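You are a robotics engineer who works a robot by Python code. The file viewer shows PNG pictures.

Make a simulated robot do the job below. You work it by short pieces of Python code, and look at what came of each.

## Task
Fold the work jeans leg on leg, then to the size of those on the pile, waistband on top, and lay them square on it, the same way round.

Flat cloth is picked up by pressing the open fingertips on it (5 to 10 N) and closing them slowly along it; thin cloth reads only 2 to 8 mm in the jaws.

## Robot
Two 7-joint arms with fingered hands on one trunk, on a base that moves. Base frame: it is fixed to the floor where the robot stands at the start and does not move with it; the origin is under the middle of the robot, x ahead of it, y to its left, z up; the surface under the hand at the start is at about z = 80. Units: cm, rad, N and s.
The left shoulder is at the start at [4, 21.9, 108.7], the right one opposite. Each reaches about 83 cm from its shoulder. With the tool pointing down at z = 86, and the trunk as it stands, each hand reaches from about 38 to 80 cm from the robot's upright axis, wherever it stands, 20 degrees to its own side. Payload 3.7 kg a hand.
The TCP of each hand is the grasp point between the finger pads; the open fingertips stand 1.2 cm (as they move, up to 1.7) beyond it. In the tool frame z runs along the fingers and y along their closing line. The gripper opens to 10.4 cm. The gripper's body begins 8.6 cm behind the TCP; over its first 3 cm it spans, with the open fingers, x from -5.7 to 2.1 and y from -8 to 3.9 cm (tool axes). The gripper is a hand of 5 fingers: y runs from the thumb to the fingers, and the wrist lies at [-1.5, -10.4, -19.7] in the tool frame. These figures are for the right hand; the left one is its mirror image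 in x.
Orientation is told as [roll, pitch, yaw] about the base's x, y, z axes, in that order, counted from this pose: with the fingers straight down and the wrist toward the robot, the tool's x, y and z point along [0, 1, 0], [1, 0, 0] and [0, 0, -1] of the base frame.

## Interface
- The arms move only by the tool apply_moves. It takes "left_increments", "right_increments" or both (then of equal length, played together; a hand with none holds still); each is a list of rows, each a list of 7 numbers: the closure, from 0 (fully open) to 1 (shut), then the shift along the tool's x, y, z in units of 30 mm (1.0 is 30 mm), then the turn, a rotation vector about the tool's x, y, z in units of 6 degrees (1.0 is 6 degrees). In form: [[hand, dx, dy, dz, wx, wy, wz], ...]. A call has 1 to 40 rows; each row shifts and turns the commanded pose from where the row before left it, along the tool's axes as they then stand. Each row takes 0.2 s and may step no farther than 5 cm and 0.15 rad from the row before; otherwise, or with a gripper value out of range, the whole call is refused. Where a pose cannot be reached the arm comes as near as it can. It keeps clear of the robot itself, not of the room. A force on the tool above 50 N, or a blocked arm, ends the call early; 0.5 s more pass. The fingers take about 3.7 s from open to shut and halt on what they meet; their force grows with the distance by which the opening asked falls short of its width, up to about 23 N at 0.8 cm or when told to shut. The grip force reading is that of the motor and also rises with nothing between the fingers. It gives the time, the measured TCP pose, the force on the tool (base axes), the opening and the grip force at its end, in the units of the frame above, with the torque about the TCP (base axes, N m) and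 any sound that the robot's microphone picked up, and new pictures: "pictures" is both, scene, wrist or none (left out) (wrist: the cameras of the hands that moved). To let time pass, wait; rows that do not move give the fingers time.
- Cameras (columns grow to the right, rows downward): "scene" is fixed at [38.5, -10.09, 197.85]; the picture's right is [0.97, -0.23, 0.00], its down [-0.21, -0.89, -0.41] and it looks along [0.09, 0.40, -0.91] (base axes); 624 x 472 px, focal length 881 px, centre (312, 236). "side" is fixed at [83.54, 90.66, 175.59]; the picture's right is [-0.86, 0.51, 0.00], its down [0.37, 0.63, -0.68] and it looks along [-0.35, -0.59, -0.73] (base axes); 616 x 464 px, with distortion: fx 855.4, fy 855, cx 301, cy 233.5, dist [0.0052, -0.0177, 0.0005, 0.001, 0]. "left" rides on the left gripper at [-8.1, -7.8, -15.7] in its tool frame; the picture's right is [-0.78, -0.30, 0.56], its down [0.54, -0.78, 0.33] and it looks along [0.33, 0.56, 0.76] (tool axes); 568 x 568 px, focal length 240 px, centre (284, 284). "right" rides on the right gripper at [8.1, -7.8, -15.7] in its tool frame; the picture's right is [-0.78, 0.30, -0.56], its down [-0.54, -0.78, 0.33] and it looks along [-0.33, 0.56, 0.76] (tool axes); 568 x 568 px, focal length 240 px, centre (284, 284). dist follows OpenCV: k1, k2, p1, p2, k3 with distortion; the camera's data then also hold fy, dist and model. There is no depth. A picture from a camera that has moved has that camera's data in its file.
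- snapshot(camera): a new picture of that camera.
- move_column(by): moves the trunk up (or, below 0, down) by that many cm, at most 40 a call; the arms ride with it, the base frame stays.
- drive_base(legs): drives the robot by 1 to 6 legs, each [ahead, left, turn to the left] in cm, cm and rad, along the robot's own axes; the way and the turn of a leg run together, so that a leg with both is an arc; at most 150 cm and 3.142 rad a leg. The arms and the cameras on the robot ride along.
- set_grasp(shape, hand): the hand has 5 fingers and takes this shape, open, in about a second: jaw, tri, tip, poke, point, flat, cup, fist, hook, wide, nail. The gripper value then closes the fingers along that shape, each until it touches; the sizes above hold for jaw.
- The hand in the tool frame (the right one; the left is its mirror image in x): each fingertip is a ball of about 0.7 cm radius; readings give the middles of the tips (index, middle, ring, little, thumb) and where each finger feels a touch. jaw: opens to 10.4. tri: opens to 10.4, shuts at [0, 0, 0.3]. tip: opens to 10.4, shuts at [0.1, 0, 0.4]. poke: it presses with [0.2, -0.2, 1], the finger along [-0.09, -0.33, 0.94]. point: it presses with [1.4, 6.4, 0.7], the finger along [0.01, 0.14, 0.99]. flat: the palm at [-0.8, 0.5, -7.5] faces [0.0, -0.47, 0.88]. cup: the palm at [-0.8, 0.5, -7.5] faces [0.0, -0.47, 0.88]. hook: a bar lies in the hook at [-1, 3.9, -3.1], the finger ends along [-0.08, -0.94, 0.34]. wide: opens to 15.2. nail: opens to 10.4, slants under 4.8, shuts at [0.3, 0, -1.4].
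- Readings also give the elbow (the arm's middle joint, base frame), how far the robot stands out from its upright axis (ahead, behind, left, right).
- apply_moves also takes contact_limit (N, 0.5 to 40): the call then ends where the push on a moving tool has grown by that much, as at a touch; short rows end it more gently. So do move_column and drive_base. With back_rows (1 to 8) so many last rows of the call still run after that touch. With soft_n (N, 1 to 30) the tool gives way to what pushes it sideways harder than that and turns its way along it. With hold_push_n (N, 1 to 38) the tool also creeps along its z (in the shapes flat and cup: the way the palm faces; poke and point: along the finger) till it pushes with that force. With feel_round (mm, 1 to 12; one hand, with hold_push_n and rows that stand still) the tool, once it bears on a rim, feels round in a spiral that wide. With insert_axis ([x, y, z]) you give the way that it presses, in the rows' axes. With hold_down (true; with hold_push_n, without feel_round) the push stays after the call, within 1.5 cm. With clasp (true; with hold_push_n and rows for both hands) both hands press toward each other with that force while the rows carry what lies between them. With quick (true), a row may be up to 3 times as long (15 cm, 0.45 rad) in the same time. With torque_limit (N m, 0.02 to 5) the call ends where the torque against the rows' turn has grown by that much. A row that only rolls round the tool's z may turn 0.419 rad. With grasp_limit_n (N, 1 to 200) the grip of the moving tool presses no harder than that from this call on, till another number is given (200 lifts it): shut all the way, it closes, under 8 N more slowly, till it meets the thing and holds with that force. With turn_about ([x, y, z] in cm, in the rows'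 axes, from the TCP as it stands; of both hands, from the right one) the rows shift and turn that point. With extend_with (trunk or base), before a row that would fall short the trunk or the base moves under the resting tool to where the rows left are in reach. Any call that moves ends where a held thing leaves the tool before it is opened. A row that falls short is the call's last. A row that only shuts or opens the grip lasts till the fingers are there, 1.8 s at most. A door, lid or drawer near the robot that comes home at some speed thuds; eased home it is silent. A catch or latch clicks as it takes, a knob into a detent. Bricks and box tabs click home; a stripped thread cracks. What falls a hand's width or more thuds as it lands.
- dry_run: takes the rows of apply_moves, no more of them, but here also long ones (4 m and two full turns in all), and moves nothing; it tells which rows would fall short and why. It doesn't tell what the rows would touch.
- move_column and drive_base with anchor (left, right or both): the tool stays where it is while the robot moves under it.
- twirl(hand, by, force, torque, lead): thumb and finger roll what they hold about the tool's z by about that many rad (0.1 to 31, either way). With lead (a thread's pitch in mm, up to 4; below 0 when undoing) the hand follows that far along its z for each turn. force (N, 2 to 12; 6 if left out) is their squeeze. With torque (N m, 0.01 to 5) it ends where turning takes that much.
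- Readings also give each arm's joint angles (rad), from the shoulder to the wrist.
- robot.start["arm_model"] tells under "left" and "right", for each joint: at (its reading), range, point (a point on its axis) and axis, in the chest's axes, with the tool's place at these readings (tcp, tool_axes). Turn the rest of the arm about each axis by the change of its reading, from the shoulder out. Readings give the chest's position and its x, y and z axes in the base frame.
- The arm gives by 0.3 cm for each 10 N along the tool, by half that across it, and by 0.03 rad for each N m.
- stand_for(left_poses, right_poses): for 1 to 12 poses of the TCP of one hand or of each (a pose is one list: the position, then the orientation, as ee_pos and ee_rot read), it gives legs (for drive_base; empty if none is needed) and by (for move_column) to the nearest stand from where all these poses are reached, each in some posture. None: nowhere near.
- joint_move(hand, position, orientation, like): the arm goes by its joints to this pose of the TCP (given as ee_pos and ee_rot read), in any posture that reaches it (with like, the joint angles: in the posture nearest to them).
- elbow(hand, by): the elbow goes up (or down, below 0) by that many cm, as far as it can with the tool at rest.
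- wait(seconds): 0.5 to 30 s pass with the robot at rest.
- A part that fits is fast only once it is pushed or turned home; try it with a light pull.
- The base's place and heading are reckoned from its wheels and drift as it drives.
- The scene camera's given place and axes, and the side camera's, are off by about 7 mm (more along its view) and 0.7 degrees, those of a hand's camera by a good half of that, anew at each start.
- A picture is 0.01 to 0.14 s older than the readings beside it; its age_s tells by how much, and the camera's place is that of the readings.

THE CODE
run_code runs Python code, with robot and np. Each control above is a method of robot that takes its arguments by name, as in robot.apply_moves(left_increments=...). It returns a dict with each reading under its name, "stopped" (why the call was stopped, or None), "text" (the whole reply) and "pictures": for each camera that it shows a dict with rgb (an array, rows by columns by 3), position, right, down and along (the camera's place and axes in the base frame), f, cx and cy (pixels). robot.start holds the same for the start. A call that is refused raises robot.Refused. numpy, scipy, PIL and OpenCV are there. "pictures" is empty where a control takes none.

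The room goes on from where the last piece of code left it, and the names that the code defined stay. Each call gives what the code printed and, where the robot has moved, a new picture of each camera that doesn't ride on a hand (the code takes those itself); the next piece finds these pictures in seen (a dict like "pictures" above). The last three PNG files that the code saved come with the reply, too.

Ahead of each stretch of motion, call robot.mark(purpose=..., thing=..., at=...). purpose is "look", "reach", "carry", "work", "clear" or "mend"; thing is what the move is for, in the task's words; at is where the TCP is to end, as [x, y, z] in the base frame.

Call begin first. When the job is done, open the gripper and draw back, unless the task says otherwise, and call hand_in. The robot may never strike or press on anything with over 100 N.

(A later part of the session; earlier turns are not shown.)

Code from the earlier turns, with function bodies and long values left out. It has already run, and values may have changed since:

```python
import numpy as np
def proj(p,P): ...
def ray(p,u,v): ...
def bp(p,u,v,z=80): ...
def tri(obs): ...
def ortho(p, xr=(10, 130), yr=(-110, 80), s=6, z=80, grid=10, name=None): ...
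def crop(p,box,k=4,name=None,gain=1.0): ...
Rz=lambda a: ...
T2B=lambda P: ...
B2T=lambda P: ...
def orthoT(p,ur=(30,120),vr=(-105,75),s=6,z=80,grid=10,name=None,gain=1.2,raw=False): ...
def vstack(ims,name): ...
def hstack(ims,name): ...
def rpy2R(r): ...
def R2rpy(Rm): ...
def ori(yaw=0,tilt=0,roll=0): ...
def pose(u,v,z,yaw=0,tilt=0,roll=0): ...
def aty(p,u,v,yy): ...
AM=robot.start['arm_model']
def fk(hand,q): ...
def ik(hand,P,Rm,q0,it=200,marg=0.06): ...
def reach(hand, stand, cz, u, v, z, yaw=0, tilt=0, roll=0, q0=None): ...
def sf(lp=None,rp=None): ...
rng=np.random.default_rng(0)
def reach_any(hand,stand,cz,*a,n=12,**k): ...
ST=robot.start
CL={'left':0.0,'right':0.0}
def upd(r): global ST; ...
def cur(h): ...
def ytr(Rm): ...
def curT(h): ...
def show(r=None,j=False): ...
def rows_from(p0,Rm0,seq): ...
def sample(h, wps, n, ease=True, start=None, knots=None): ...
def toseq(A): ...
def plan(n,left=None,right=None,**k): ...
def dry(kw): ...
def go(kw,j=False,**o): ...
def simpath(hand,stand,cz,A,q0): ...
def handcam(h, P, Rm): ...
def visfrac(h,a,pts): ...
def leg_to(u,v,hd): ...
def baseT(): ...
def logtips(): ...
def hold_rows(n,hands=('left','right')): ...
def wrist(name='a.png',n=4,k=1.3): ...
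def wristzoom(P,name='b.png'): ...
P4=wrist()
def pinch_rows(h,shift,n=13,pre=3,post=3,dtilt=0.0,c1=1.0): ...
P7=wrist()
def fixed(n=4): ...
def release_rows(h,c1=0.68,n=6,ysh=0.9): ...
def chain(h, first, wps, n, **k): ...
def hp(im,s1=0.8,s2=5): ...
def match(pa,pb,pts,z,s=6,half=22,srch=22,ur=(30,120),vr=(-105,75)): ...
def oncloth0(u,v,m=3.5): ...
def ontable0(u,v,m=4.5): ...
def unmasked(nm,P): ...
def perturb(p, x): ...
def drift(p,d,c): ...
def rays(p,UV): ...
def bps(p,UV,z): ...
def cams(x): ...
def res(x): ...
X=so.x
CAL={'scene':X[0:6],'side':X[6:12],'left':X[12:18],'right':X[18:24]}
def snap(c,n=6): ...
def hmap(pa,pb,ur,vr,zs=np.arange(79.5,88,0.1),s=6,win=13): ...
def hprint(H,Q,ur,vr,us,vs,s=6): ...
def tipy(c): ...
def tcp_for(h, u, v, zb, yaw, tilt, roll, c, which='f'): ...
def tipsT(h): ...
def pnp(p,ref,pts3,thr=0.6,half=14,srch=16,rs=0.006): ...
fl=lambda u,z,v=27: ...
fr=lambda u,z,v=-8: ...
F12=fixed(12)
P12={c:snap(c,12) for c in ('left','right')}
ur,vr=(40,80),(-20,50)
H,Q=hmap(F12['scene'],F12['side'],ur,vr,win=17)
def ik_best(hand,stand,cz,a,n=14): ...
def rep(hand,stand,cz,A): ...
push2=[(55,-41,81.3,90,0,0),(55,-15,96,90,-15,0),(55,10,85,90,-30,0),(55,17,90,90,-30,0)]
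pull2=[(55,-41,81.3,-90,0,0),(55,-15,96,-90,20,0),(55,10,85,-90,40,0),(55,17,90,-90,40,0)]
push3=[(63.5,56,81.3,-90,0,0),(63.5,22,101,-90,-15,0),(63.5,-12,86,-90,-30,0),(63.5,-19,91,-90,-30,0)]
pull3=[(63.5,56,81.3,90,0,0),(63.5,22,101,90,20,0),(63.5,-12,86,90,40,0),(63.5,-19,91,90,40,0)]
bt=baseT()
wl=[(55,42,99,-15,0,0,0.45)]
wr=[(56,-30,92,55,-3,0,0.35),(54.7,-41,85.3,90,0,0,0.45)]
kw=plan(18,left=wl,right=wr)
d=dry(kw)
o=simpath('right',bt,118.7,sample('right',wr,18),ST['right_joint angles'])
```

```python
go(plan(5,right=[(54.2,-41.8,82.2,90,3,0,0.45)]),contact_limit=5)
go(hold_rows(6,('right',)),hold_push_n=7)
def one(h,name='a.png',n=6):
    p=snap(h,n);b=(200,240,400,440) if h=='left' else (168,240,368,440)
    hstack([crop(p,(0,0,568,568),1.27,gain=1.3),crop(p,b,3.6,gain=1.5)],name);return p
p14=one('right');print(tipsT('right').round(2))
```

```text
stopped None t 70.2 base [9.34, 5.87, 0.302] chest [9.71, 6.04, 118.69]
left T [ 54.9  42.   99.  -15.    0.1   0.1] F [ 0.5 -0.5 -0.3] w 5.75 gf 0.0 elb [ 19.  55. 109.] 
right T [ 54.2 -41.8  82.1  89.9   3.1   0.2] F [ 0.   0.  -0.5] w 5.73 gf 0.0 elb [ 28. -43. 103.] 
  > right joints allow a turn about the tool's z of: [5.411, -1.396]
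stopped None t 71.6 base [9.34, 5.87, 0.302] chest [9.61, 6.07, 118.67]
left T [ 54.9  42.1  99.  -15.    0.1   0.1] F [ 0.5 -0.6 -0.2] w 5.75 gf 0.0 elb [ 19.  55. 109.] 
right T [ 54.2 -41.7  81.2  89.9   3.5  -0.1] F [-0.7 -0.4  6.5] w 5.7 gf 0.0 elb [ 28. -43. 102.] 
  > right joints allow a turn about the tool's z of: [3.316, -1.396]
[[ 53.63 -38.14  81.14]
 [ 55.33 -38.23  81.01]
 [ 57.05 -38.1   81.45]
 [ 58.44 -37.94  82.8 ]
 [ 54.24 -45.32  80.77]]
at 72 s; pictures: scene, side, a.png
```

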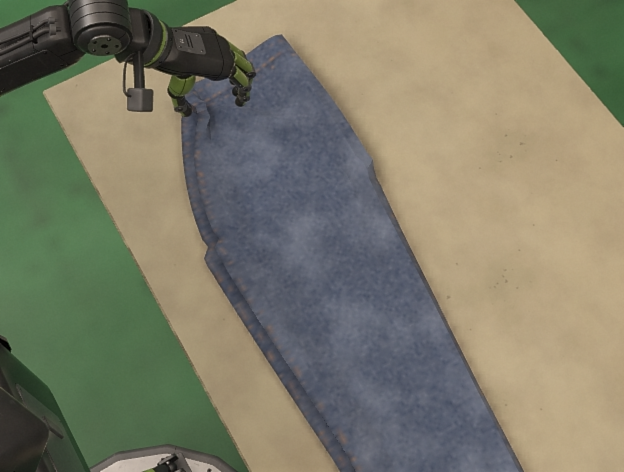

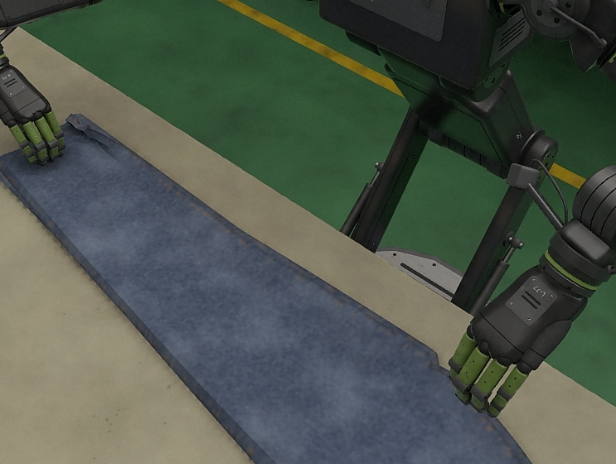

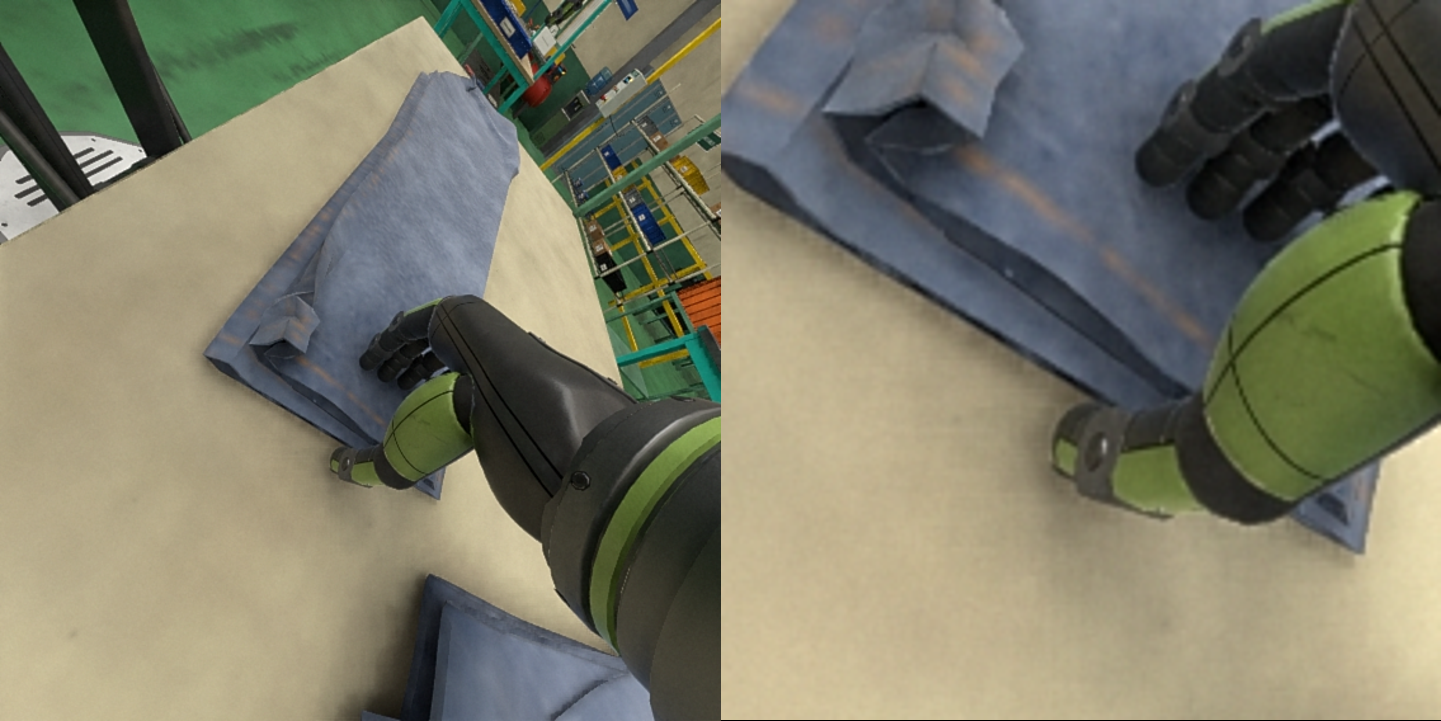

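```python
def pinch_plan(h,dv,du=0.0,t0=6,t1=12,n=13,pre=3,post=3,c1=1.0):
    s=np.r_[curT(h),CL[h]];A=[]
    for i in range(pre):
        a=s.copy();a[4]=s[4]+(t0-s[4])*min(1,(i+1)/max(1,pre-1));A.append(a)
    for i in range(n):
        f=(i+1)/n;a=s.copy();a[0]+=du*f;a[1]+=dv*f;a[4]=t0+(t1-t0)*min(1,f*1.25)**1.5;a[6]=s[6]+(c1-s[6])*f;A.append(a)
    A+=[A[-1]]*post
    return np.array(A)
robot.mark(purpose='work',thing='pinch the hems of the work jeans',at=list(T2B([54.2,-39.4,81.2])))
go(plan(0,right=pinch_plan('right',2.4)),hold_push_n=7,grasp_limit_n=12)
p15=one('right');print(tipsT('right').round(2))
```

```text
stopped None t 75.9 base [9.34, 5.88, 0.302] chest [9.59, 6.07, 118.67]
left T [ 54.9  42.1  99.  -15.    0.1   0.1] F [ 0.4 -0.5 -0.2] w 5.75 gf 0.0 elb [ 19.  55. 109.] 
right T [ 54.3 -39.4  81.2  90.2  11.7  -0.6] F [-0.1 -1.   7.5] w 1.25 gf 11.4 elb [ 29. -42. 102.] 
  > right joints allow a turn about the tool's z of: [4.538, -1.222]
[[ 53.7  -38.13  80.98]
 [ 55.46 -38.25  81.15]
 [ 57.16 -38.45  81.25]
 [ 58.59 -38.68  82.68]
 [ 54.13 -40.03  80.92]]
at 76 s; pictures: scene, side, a.png
```

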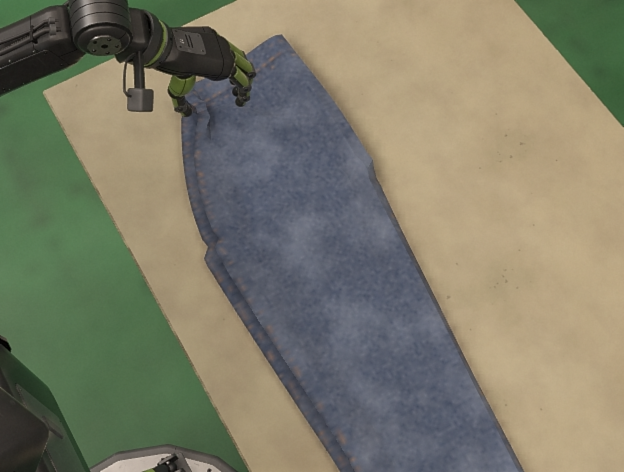

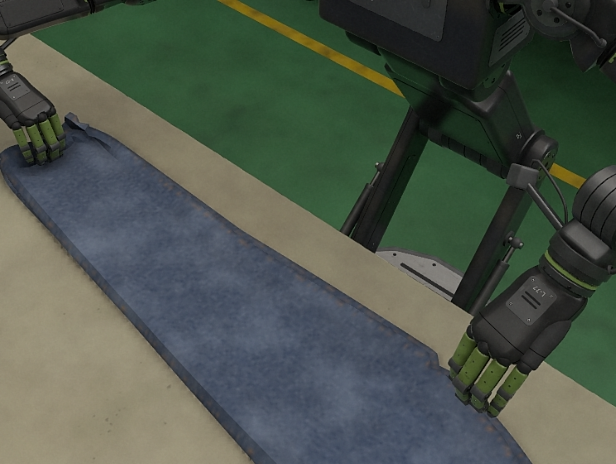

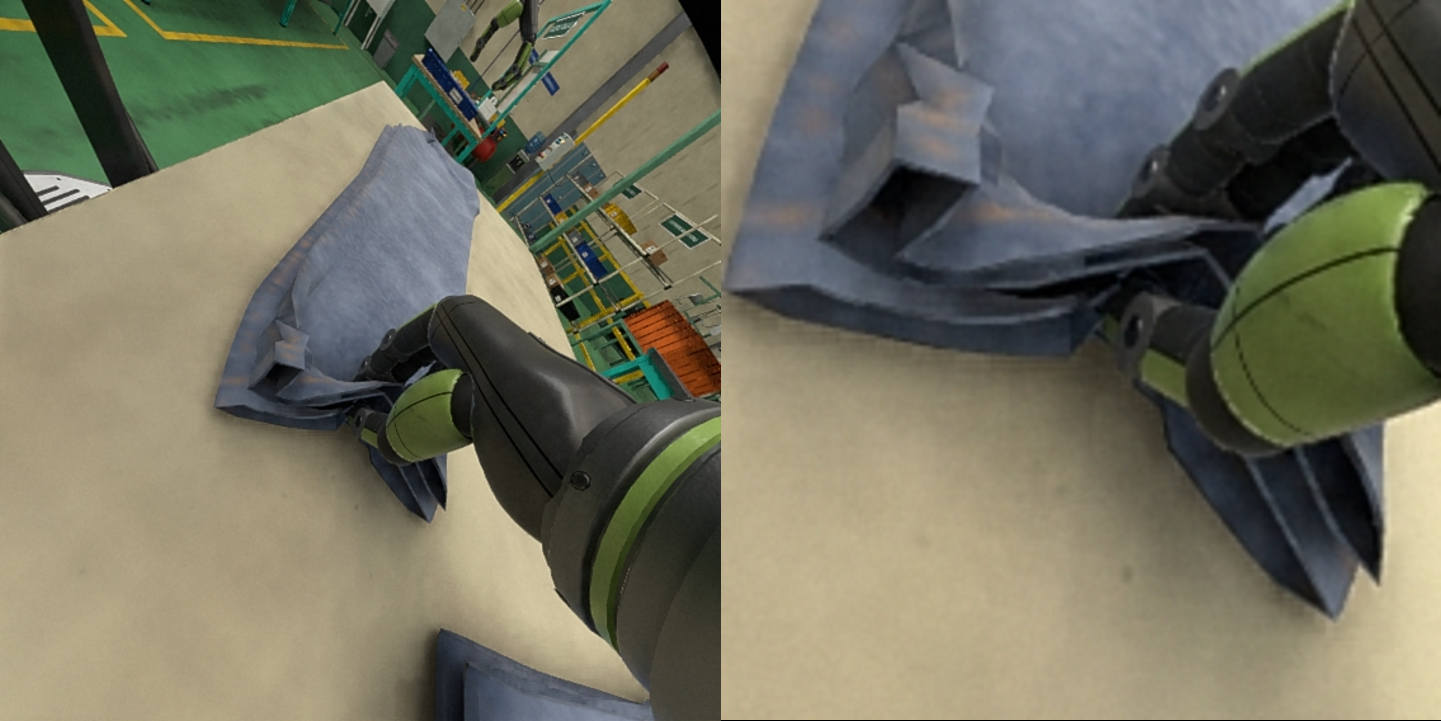

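```python
robot.mark(purpose='work',thing='fold the hem third of the work jeans over',at=list(T2B([54.3,9,85])))
kw=plan(10,right=[(54.3,-37.5,85.5,90,8,0,1),(54.3,-29,92.5,90,-3,0,1)]);d=dry(kw)
if 'every row' in d['text']:
    go(kw);p16=one('right')
```

```text
DRY: every row is in reach
right fingertips at the last pose, as now bent (base frame): [[59.6, -10.4, 91.6], [61.2, -9.9, 91.7], [62.9, -9.7, 91.9], [64.3, -9.0, 93.3], [60.6, -12.0, 92.0]]
stopped None t 78.6 base [9.34, 5.87, 0.302] chest [9.69, 6.07, 118.65]
left T [ 54.9  42.   99.  -15.    0.1   0.1] F [ 0.  -0.3 -0.1] w 5.75 gf 0.1 elb [ 19.  55. 109.] 
right T [ 54.3 -28.9  92.2  89.9  -2.7   0.5] F [-0.3 -0.6 -0.3] w 1.06 gf 12.6 elb [ 28. -43. 103.] 
  > right joints allow a turn about the tool's z of: [2.269, -2.094]
at 80 s; pictures: scene, side, a.png
```

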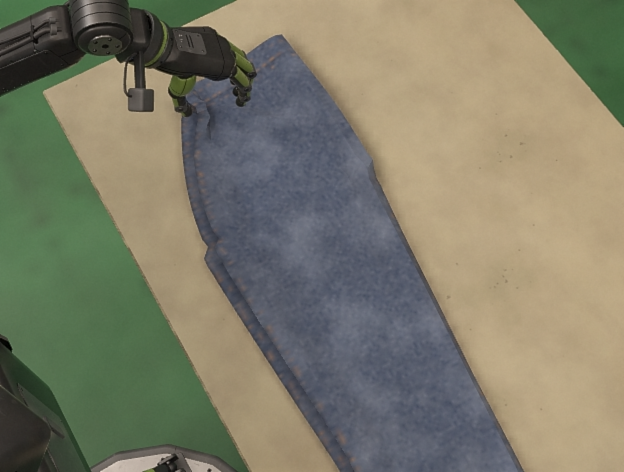

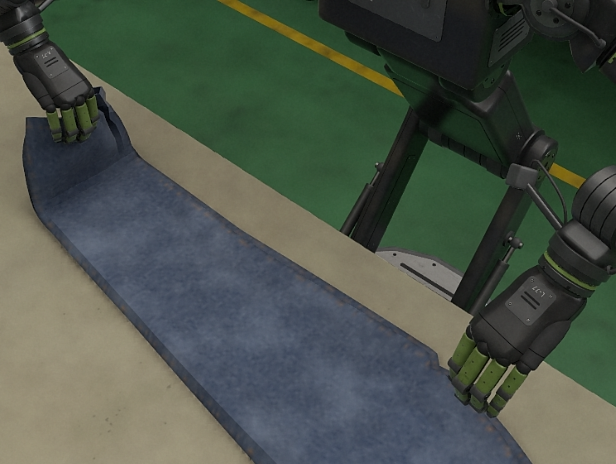

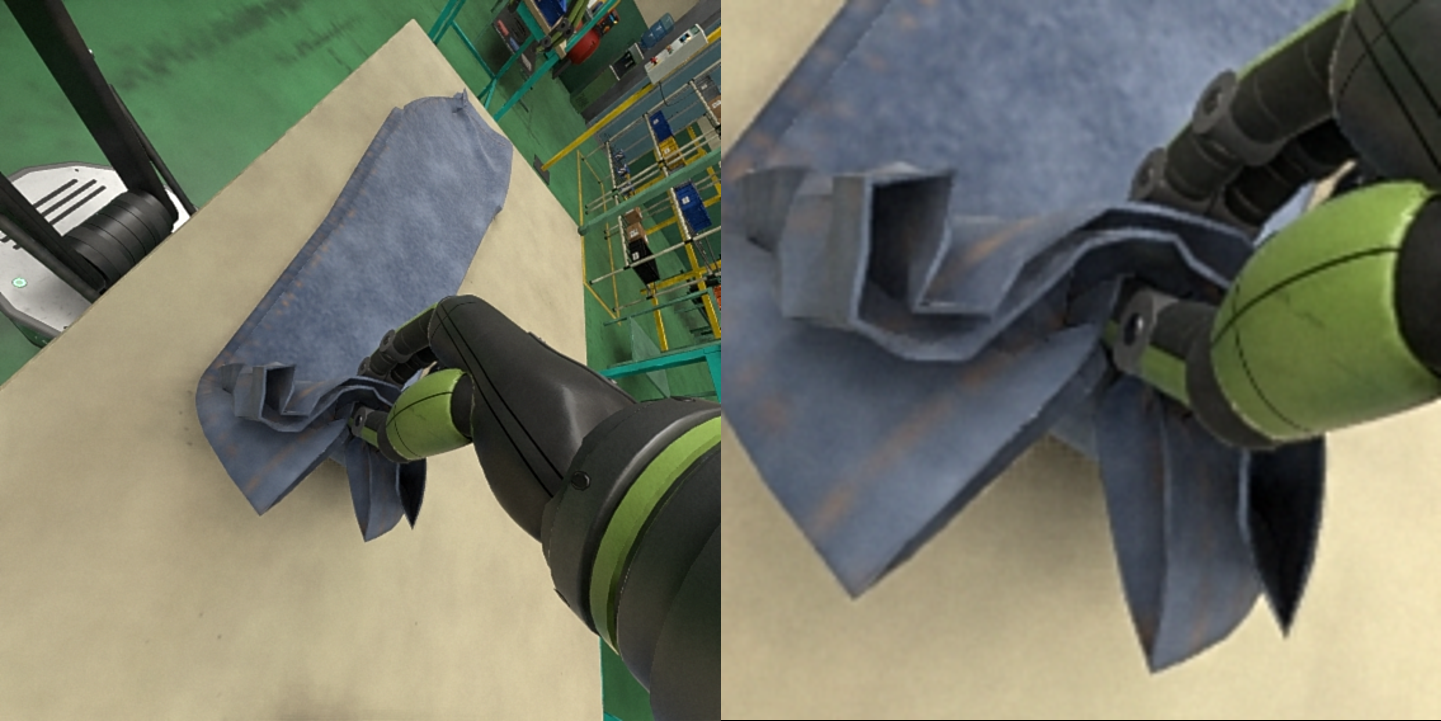

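```python
kw=plan(16,right=[(54.3,-16,96,90,-15,0,1),(54.3,-2,93,90,-28,0,1),(54.3,8.3,85.3,90,-35,0,1)]);d=dry(kw)
if 'every row' in d['text']:
    go(kw,j=True);p17=one('right');F17=fixed()
    vstack([orthoT(F17['scene'],s=11,ur=(38,80),vr=(-50,65),z=82,grid=5,gain=1.4),orthoT(F17['side'],s=11,ur=(38,80),vr=(-50,65),z=82,grid=5,gain=1.8)],'b.png')
```

```text
DRY: every row is in reach
right fingertips at the last pose, as now bent (base frame): [[48.6, 24.6, 84.0], [50.2, 25.1, 84.0], [51.8, 25.4, 84.5], [52.9, 26.7, 85.6], [49.4, 23.5, 85.3]]
stopped None t 83.2 base [9.34, 5.87, 0.302] chest [9.68, 6.33, 118.61]
left T [ 55.   42.1  99.  -15.    0.1   0.1] F [ 0.2 -0.4  0.1] w 5.75 gf 0.2 elb [ 19.  55. 109.] [0.192, 1.225, 0.065, 1.984, 1.264, -1.3, 0.127]
right T [ 54.3   8.3  85.   90.  -35.2   0.1] F [-0.9 -1.5  0.5] w 0.81 gf 11.5 elb [ 44. -16. 106.] [1.155, -0.031, -1.363, 1.253, 1.119, -1.602, -0.344]
  > right joints allow a turn about the tool's z of: [1.92, -0.873]
at 84 s; pictures: scene, side, a.png, b.png
```

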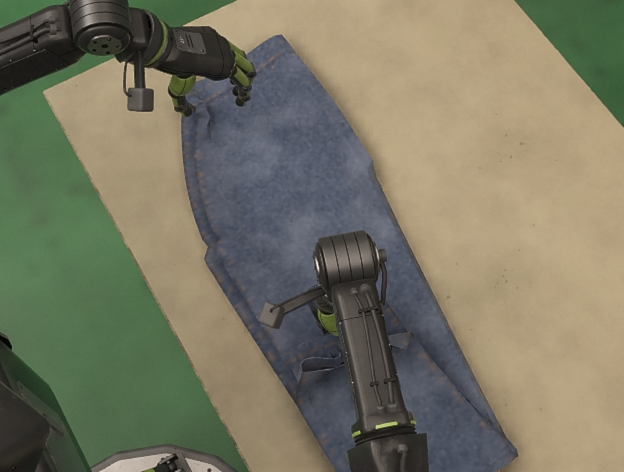

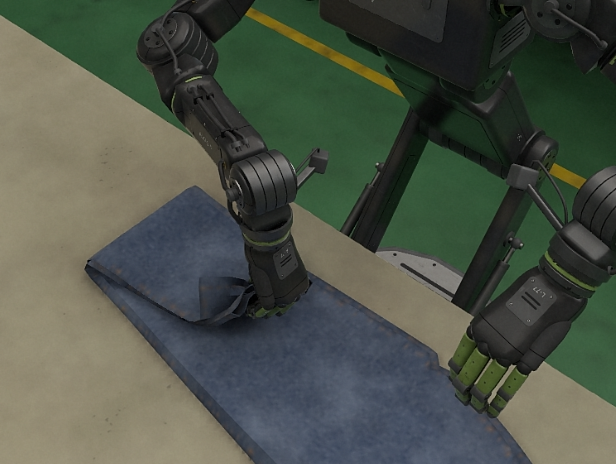

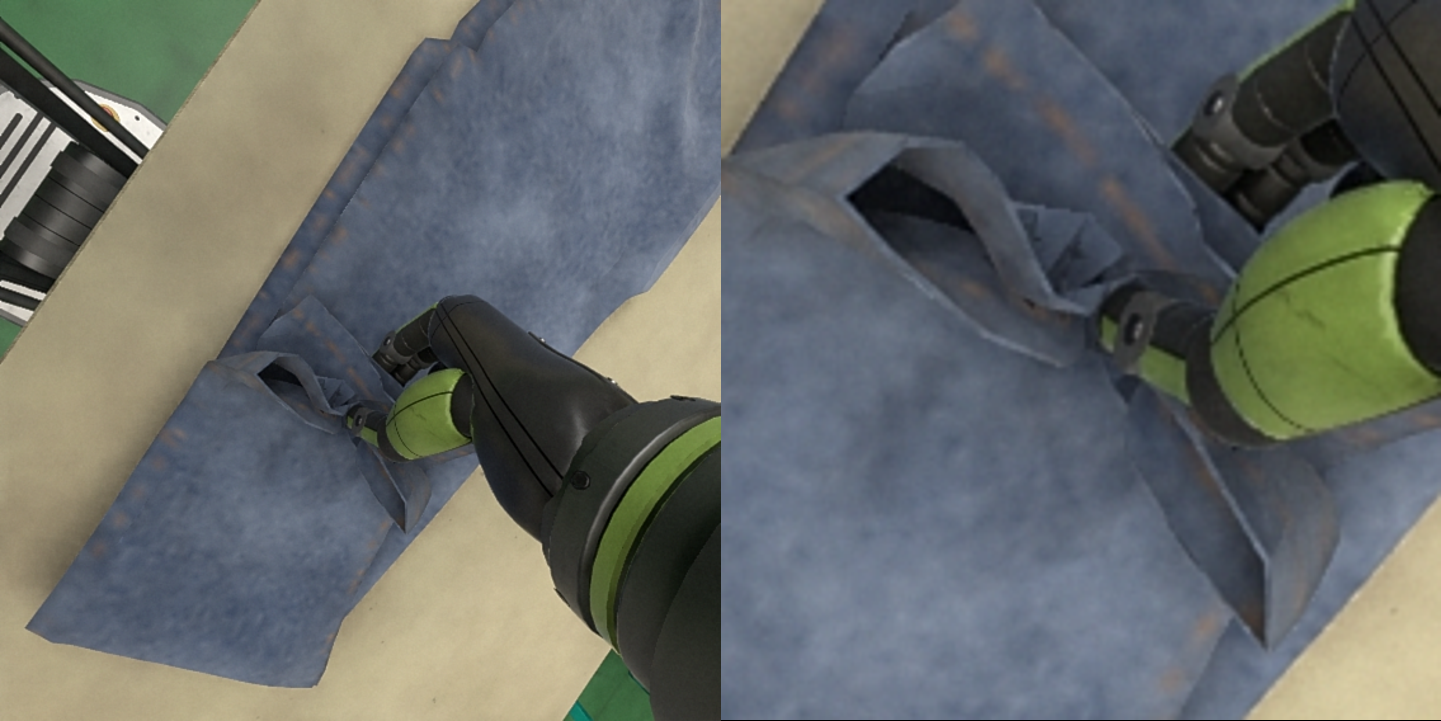

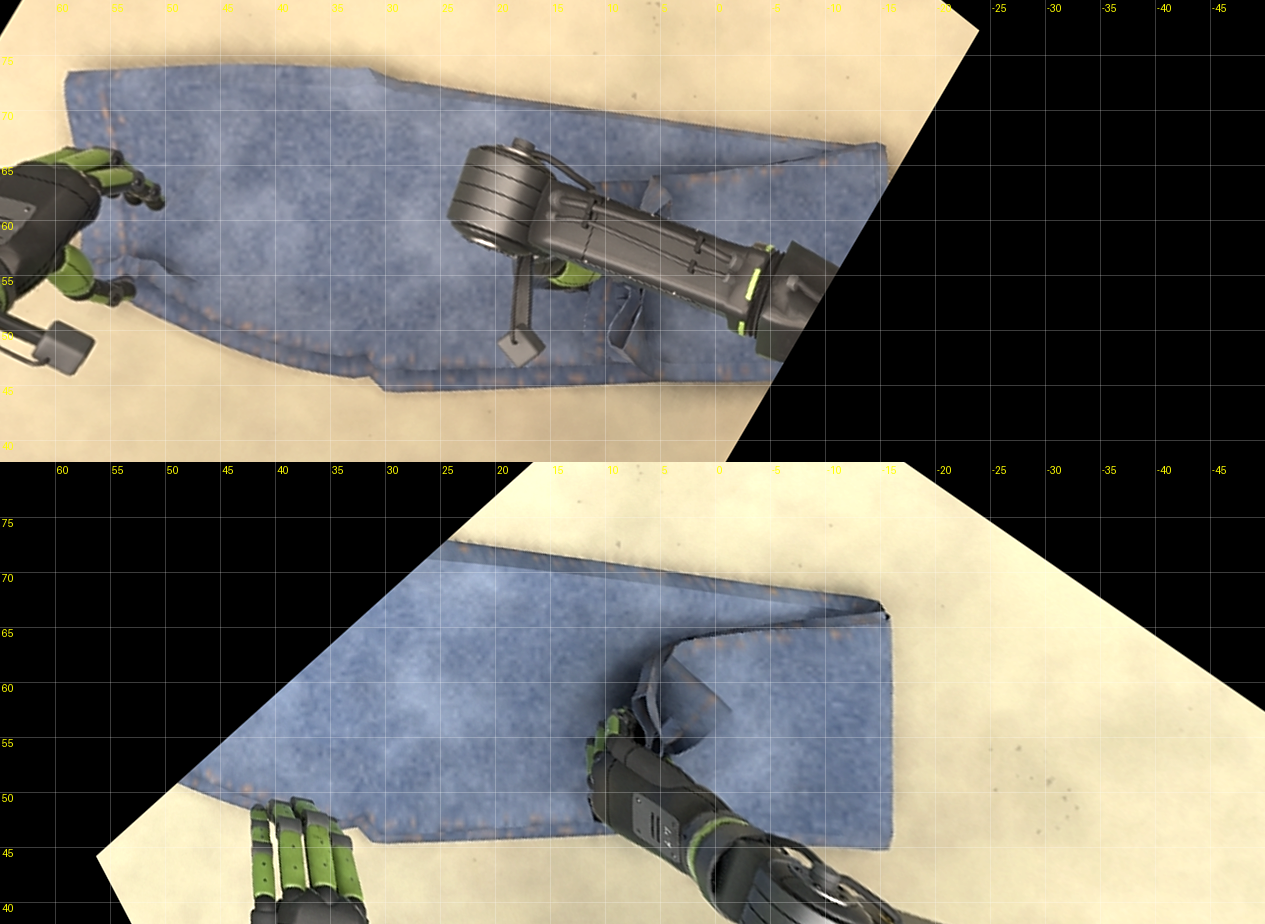

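```python
robot.mark(purpose='clear',thing='hems of the work jeans',at=list(T2B([54.3,18,90])))
go(plan(9,right=[(54.3,8.8,85.0,90,-30,0,0.5)],ease=False));print(tipsT('right').round(1))
p18=one('right')
```

```text
stopped None t 85.8 base [9.34, 5.87, 0.302] chest [9.68, 6.32, 118.61]
left T [ 54.9  42.1  99.  -15.    0.1   0.1] F [ 0.1 -0.3  0. ] w 5.75 gf 0.0 elb [ 19.  55. 109.] 
right T [ 54.3   8.8  85.   90.  -30.3  -0.1] F [-0.8 -0.4  0.5] w 5.03 gf 0.1 elb [ 44. -17. 106.] 
  > right joints allow a turn about the tool's z of: [2.094, -0.873]
[[53.7 11.4 83. ]
 [55.4 11.4 83.1]
 [57.1 11.6 83.4]
 [58.6 12.4 84.3]
 [54.3  5.8 86.4]]
at 86 s; pictures: scene, side, a.png
```

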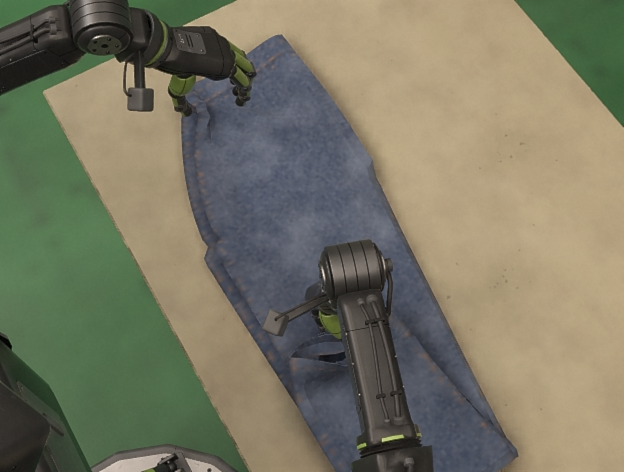

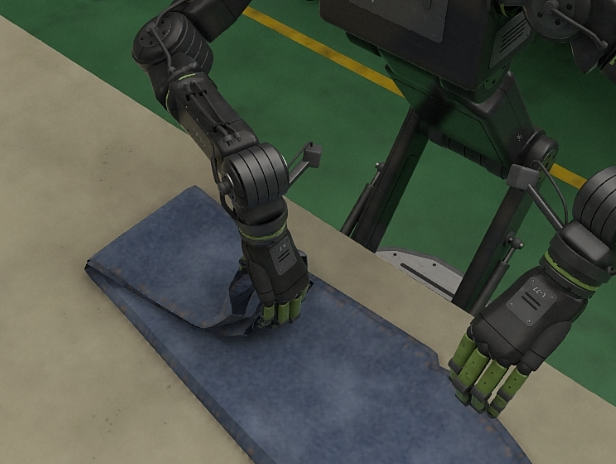

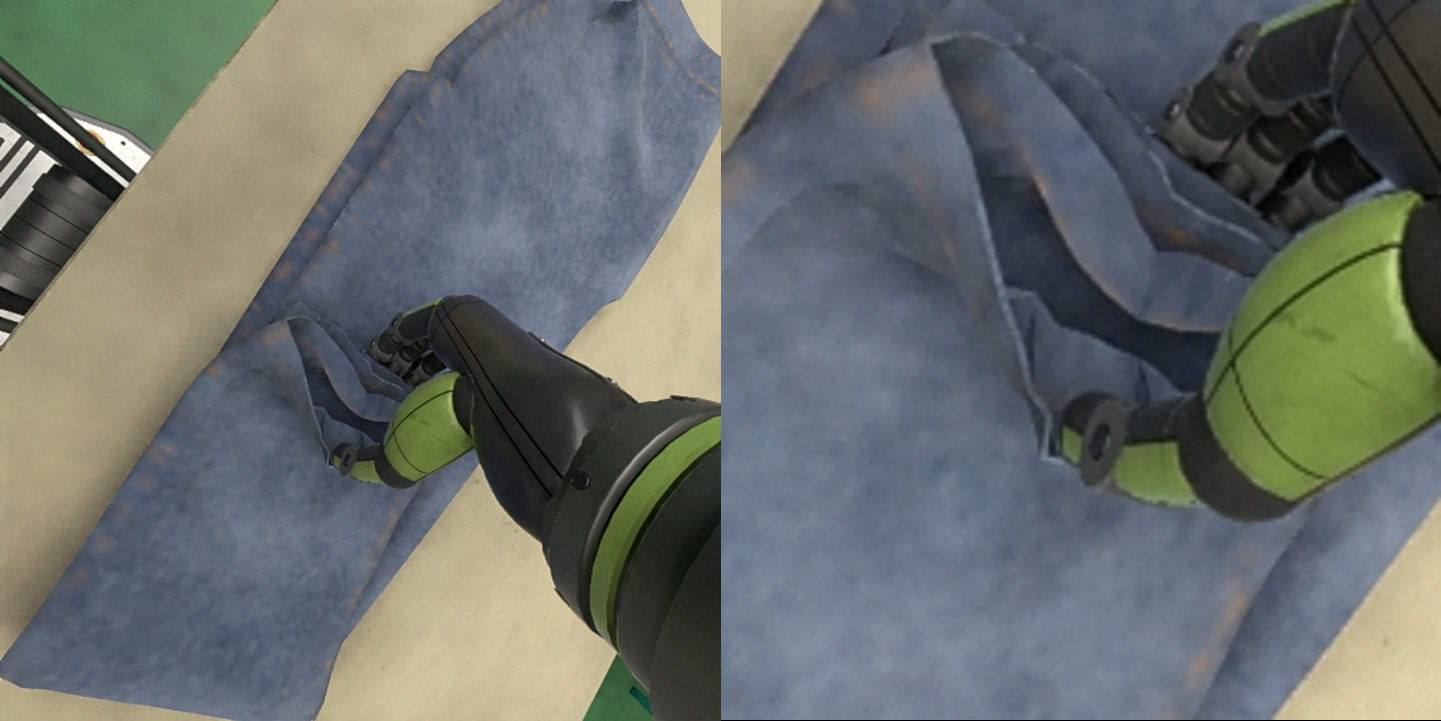

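```python
kw=plan(10,right=[(54.3,13.5,86.5,90,-28,0,0.5),(54,17,94,85,-12,0,0.5)]);d=dry(kw)
if 'every row' in d['text']:
    go(kw,j=True);p19=one('right');F19=fixed()
    vstack([orthoT(F19['scene'],s=11,ur=(38,80),vr=(-50,65),z=82,grid=5,gain=1.4),orthoT(F19['side'],s=11,ur=(38,80),vr=(-50,65),z=82,grid=5,gain=1.8)],'b.png')
```

```text
DRY: every row is in reach
right fingertips at the last pose, as now bent (base frame): [[45.2, 35.3, 92.9], [46.8, 35.6, 92.9], [48.5, 36.1, 93.3], [49.8, 36.8, 94.5], [47.2, 29.1, 94.4]]
stopped None t 88.4 base [9.34, 5.87, 0.302] chest [9.68, 6.33, 118.63]
left T [ 55.   42.1  99.  -15.    0.1   0.1] F [ 0.  -0.3  0.1] w 5.75 gf 0.1 elb [ 19.  55. 109.] [0.192, 1.225, 0.066, 1.984, 1.264, -1.299, 0.127]
right T [ 54.   17.   94.   85.2 -12.   -0.2] F [-0.3 -0.1  0.2] w 5.04 gf 0.1 elb [ 46. -18. 114.] [1.4, 0.014, -1.449, 1.379, 1.438, -1.22, -0.15]
  > right joints allow a turn about the tool's z of: [1.92, -1.047]
at 88 s; pictures: scene, side, a.png, b.png
```

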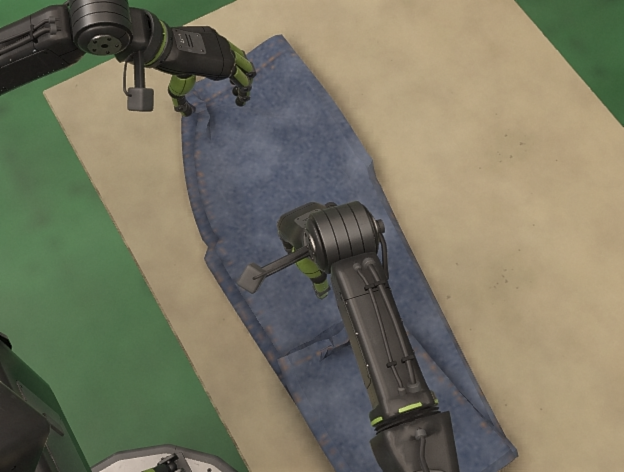

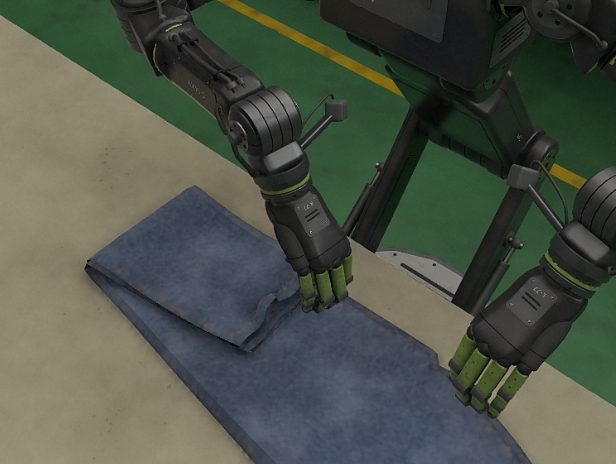

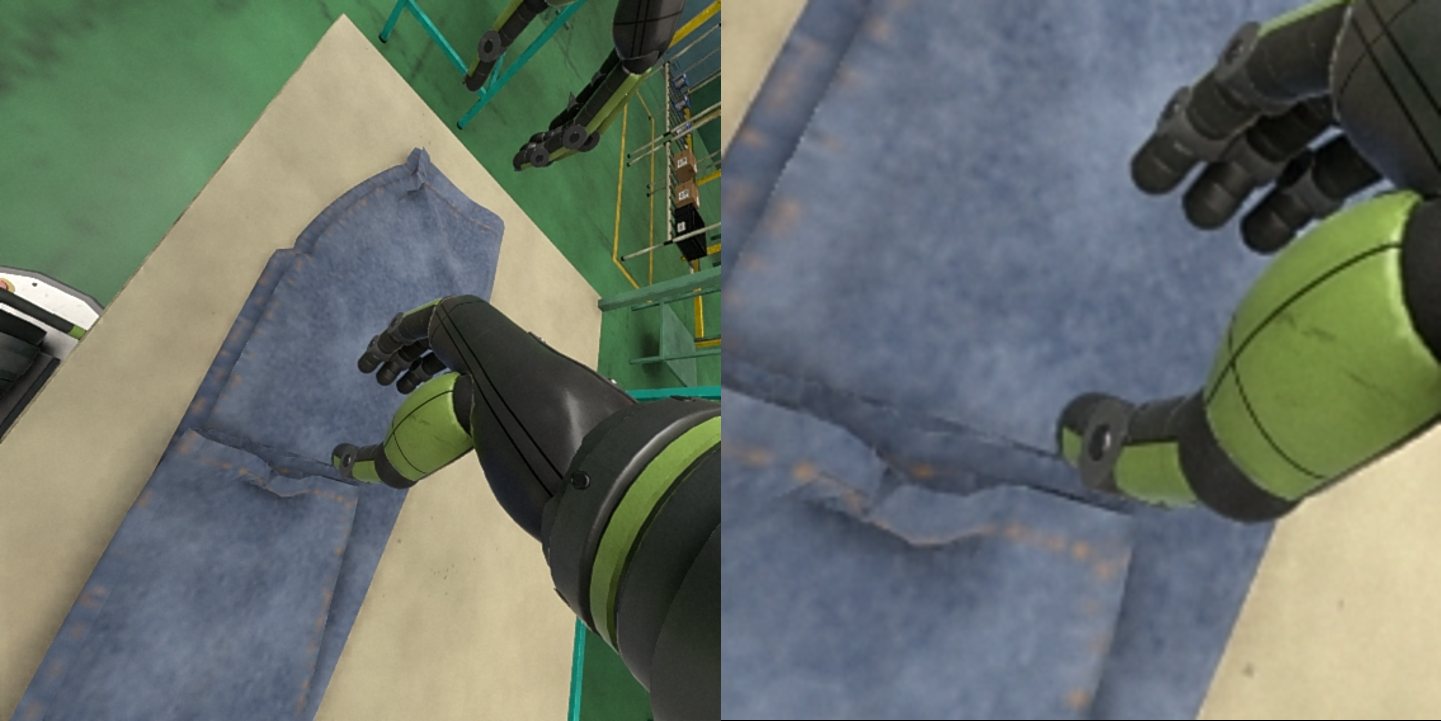

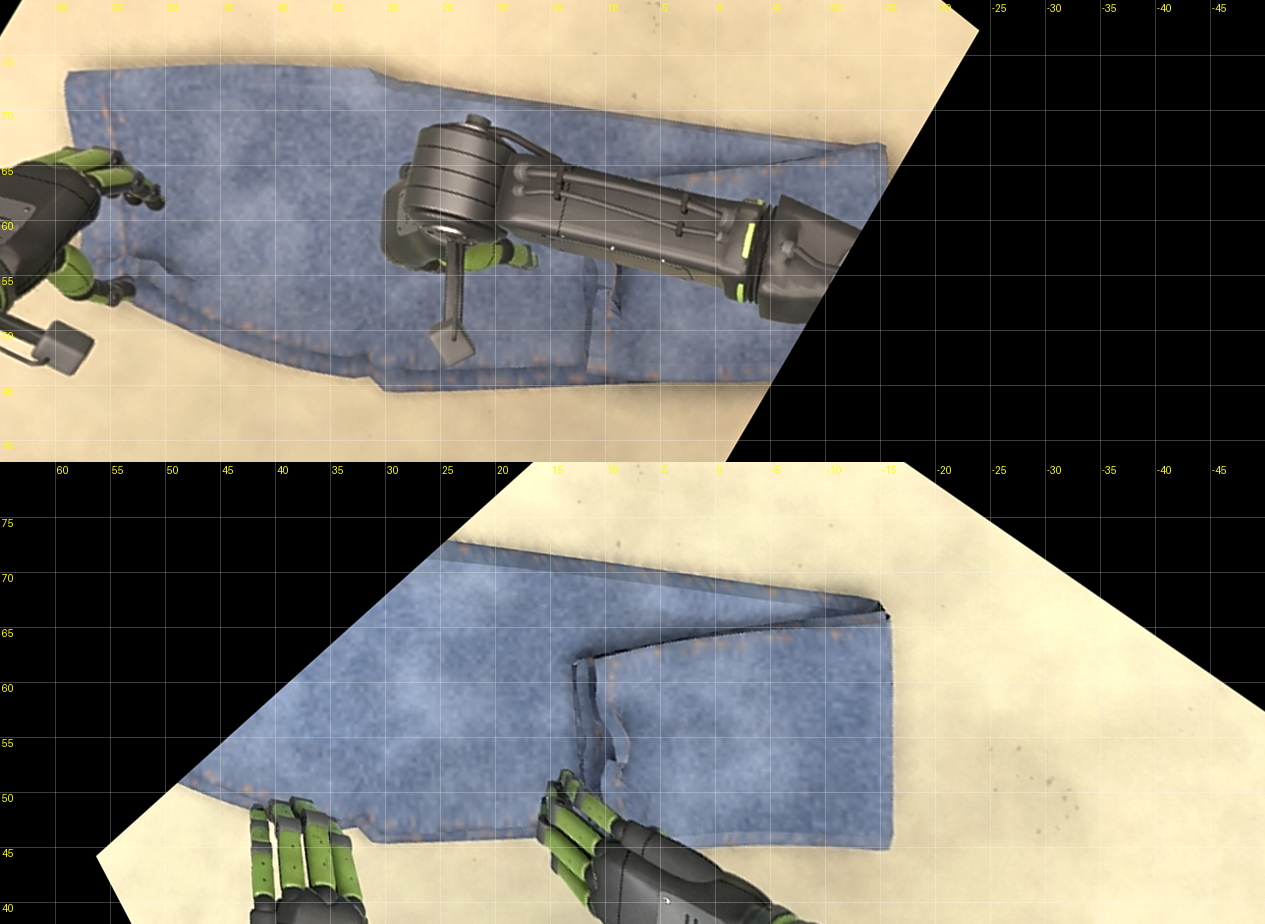

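```python
C=cams(X)
ur,vr=(52,102),(-82,-42)
H,Q=hmap(C['R1'],C['R2'],ur,vr,zs=np.arange(80,88,0.1),win=31)
hprint(H,Q,ur,vr,np.arange(94,60,-4),np.arange(-50,-78,-4))
hstack([orthoT(C['R1'],ur,vr,12,84,grid=5,gain=1.7),orthoT(C['R2'],ur,vr,12,84,grid=5,gain=1.7),orthoT(perturb(P7['right'],CAL['right']),ur,vr,12,84,grid=5,gain=1.7)],'a.png')
hstack([crop(P4['right'],(320,380,480,568),4,gain=2.5),crop(P7['right'],(255,330,440,550),3.4,gain=2)],'b.png')
```

```text
u\v   -50   -54   -58   -62   -66   -70   -74
  94.0     .     .     .     .     .  84.7     .
  90.0  81.2     .  85.5  85.4  85.2     .  82.6
  86.0  80.1  85.4  85.4  85.5     .     .     .
  82.0  80.2  85.4  85.4  85.4     .     .  82.6
  78.0  80.0  85.3  85.4  85.4     .     .  82.9
  74.0  80.0     .     .     .     .     .     .
  70.0     .     .     .     .     .     .     .
  66.0     .     .     .     .     .     .     .
  62.0     .     .     .     .     .     .     .
at 88 s; pictures: a.png, b.png
```

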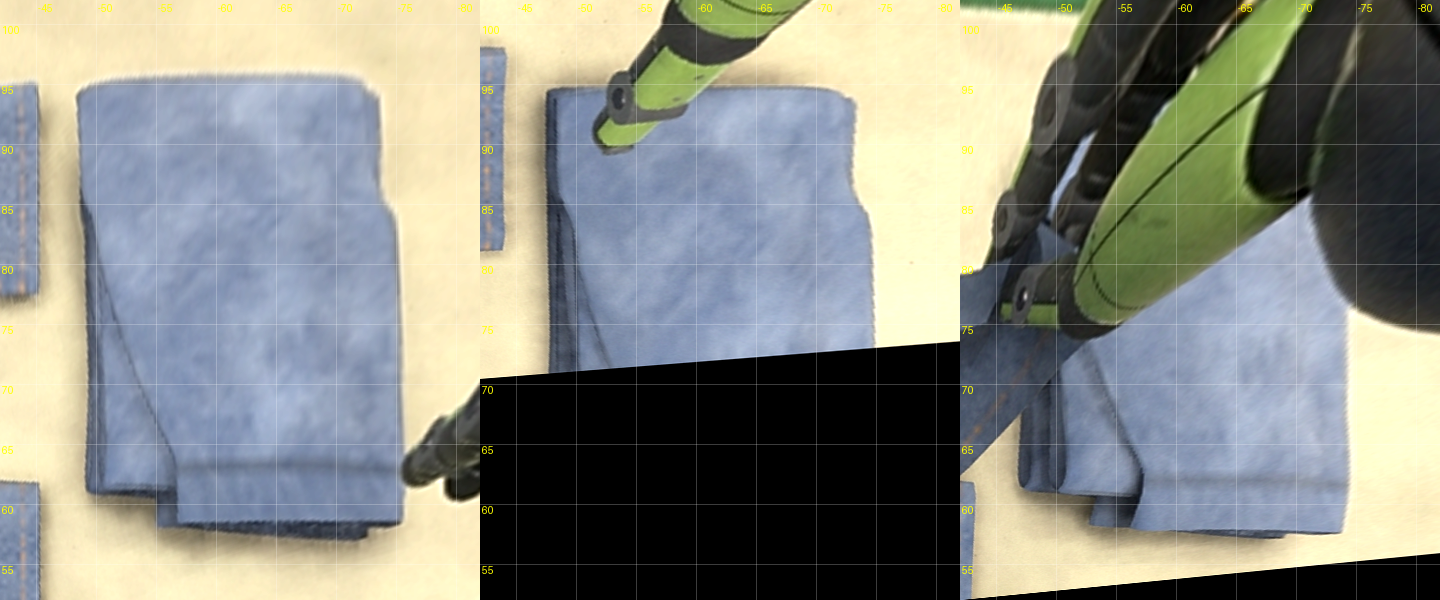

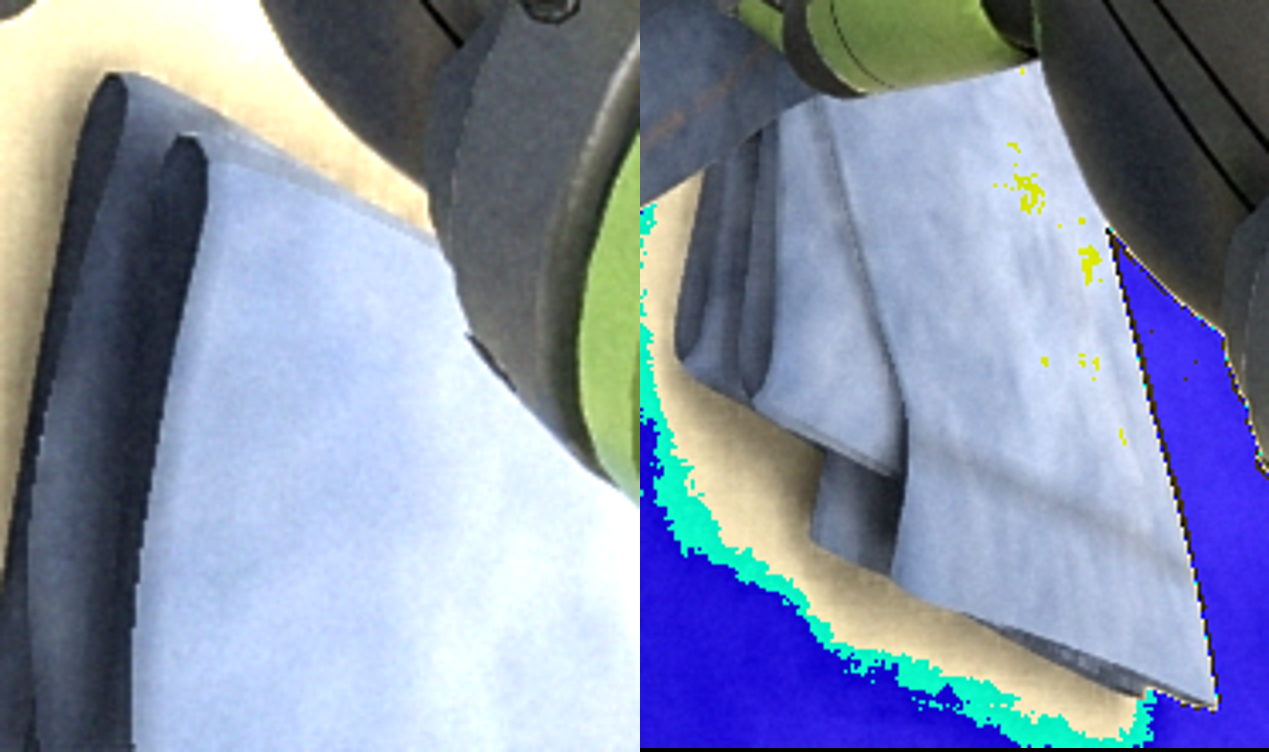

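```python
print([B2T(bp(C['R1'],a/2,b/2,85.4))[:2].round(1).tolist() for a,b in [(398,206),(576,322),(582,563),(411,507),(585,388),(480,260)]])
print('yellow thing',B2T(bp(F19['side'],560,25,0)).round(0))
def camrel(h,a):
    return np.array(a[:3])+B2T(ori(*a[3:6])@np.array([-8.1 if h=='left' else 8.1,-7.8,-15.7]))
for r_ in (-8,8): print(r_,camrel('left',(55.5,-16,83,78,25,r_)).round(1),camrel('right',(70,-16,83,102,25,-r_)).round(1))
f3a=[(63.5,56,81.3,90,-8,0),(63.5,44,96,90,15,0)]
f3b=[(63.5,-6,96,90,15,0),(63.5,-12.5,87.5,90,40,0),(63.5,-19,89,90,35,0)]
pkL=[(55.5,-20,85,78,25,-8),(55.5,-13,83,78,35,-8),(55.5,-2,122,78,10,-8)]
pkR=[(70,-20,85,102,25,8),(70,-13,83,102,35,8),(70,-2,122,102,10,8)]
for hd,su in ((45,26),(60,24),(75,22)):
    for v0 in (8,0):
        print(hd,v0,'grasp',rep('right',(su,v0,hd),118.7,f3a),'rel',rep('right',(su,v0-50,hd),118.7,f3b))
    for v0 in (-48,-55,-62):
        print(hd,v0,'L',rep('left',(su,v0,hd),118.7,pkL),'R',rep('right',(su,v0,hd),118.7,pkR))
```

```text
[[92.0, -48.7], [92.2, -72.0], [57.9, -74.7], [57.6, -56.7], [81.8, -74.0], [92.0, -58.3]]
yellow thing [-156.  -47.    0.]
-8 [ 58.3 -31.   94.8] [ 67.2 -31.   94.8]
8 [ 62.7 -31.   92.8] [ 62.8 -31.   92.8]
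45 8 grasp ['0.26', '0.66'] rel ['0.66', '0.56', '0.36']
45 0 grasp ['X', '0.70'] rel ['0.61', '0.79', '0.55']
45 -48 L ['0.06', '0.21', '0.08'] R ['0.96', '0.85', '0.38']
45 -55 L ['0.14', '0.30', '0.22'] R ['0.98', '0.69', 'X']
45 -62 L ['0.37', '0.56', '0.27'] R ['0.71', '0.28', 'X']
60 8 grasp ['0.74', '0.47'] rel ['0.47', '0.44', '0.26']
60 0 grasp ['X', '0.75'] rel ['0.75', '0.62', '0.40']
60 -48 L ['0.20', '0.28', '0.28'] R ['0.81', '1.01', '0.50']
60 -55 L ['0.28', '0.41', '0.28'] R ['0.98', '0.88', 'X']
60 -62 L ['0.38', '0.43', '0.47'] R ['1.02', '0.84', 'X']
75 8 grasp ['0.98', '0.32'] rel ['0.32', '0.36', '0.22']
75 0 grasp ['0.85', '0.56'] rel ['0.56', '0.50', '0.31']
75 -48 L ['X', 'X', '0.06'] R ['0.73', '0.96', '0.57']
75 -55 L ['0.06', '0.08', 'X'] R ['0.86', '1.02', '0.49']
75 -62 L ['0.06', '0.09', 'X'] R ['1.04', '1.02', 'X']
at 88 s; pictures: none, as the robot has not moved
```

```python
robot.mark(purpose='reach',thing='waistband of the work jeans',at=list(T2B([63.3,56,81.3])))
upd(robot.drive_base(legs=[leg_to(24,6,60)]));bt=baseT();print(bt);show(j=True)
wr=[(55,54,93,105,-8,0,0.45),(63.3,56,86,90,-4,0,0.42)]
kw=plan(16,right=wr);d=dry(kw)
o=simpath('right',bt,118.7,sample('right',wr,16),ST['right_joint angles']);print(o[-1])
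if 'every row' in d['text']:
    go(kw,j=True)
    p20=one('right');F20=fixed()
    hstack([orthoT(p20,s=18,ur=(45,80),vr=(30,68),z=81.0,grid=5,gain=1.5),orthoT(F12['scene'],s=18,ur=(45,80),vr=(30,68),z=81.0,grid=5,gain=1.5)],'b.png')
```

```text
[24.61020316  6.09966397 58.23042896]
stopped None t 91.6 base [21.66, 13.18, 1.32] chest [21.39, 13.43, 118.65]
left T [14.1 64.1 99.  43.6  0.2  0.1] F [ 0.5 -0.1 -0.3] w 5.75 gf 0.0 elb [-16.  40. 109.] [0.19, 1.225, 0.068, 1.986, 1.264, -1.299, 0.127]
right T [ 35.   50.2  94.  143.7 -12.   -0.3] F [ 0.2 -0.8 -0.1] w 5.04 gf 0.0 elb [ 60.  26. 114.] [1.401, 0.014, -1.449, 1.381, 1.438, -1.22, -0.15]
DRY: every row is in reach
right fingertips at the last pose, as now bent (base frame): [[42.1, 75.4, 85.4], [43.7, 75.9, 85.4], [45.3, 76.5, 85.8], [46.7, 77.1, 86.9], [44.7, 69.2, 85.9]]
(np.float64(0.006105448685524754), array([ 1.26999172,  0.3424745 , -1.43761906,  1.09035363,  1.17469914, -0.90464637,  0.23893538]), array([ 68.34541117,  18.04546399, 109.92431249]))
stopped None t 95.1 base [21.66, 13.19, 1.32] chest [21.48, 13.52, 118.68]
left T [14.  64.2 99.  43.6  0.1  0.1] F [0.5 0.  0. ] w 5.75 gf 0.1 elb [-16.  40. 109.] [0.185, 1.225, 0.072, 1.983, 1.265, -1.297, 0.124]
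right T [63.3 56.1 86.  90.1 -4.   0. ] F [ 0.2 -0.2  0. ] w 5.91 gf 0.0 elb [ 69.  18. 110.] [1.269, 0.37, -1.431, 1.122, 1.171, -0.908, 0.246]
  > right joints allow a turn about the tool's z of: [1.571, -0.698]
at 95 s; pictures: scene, side, a.png, b.png
```

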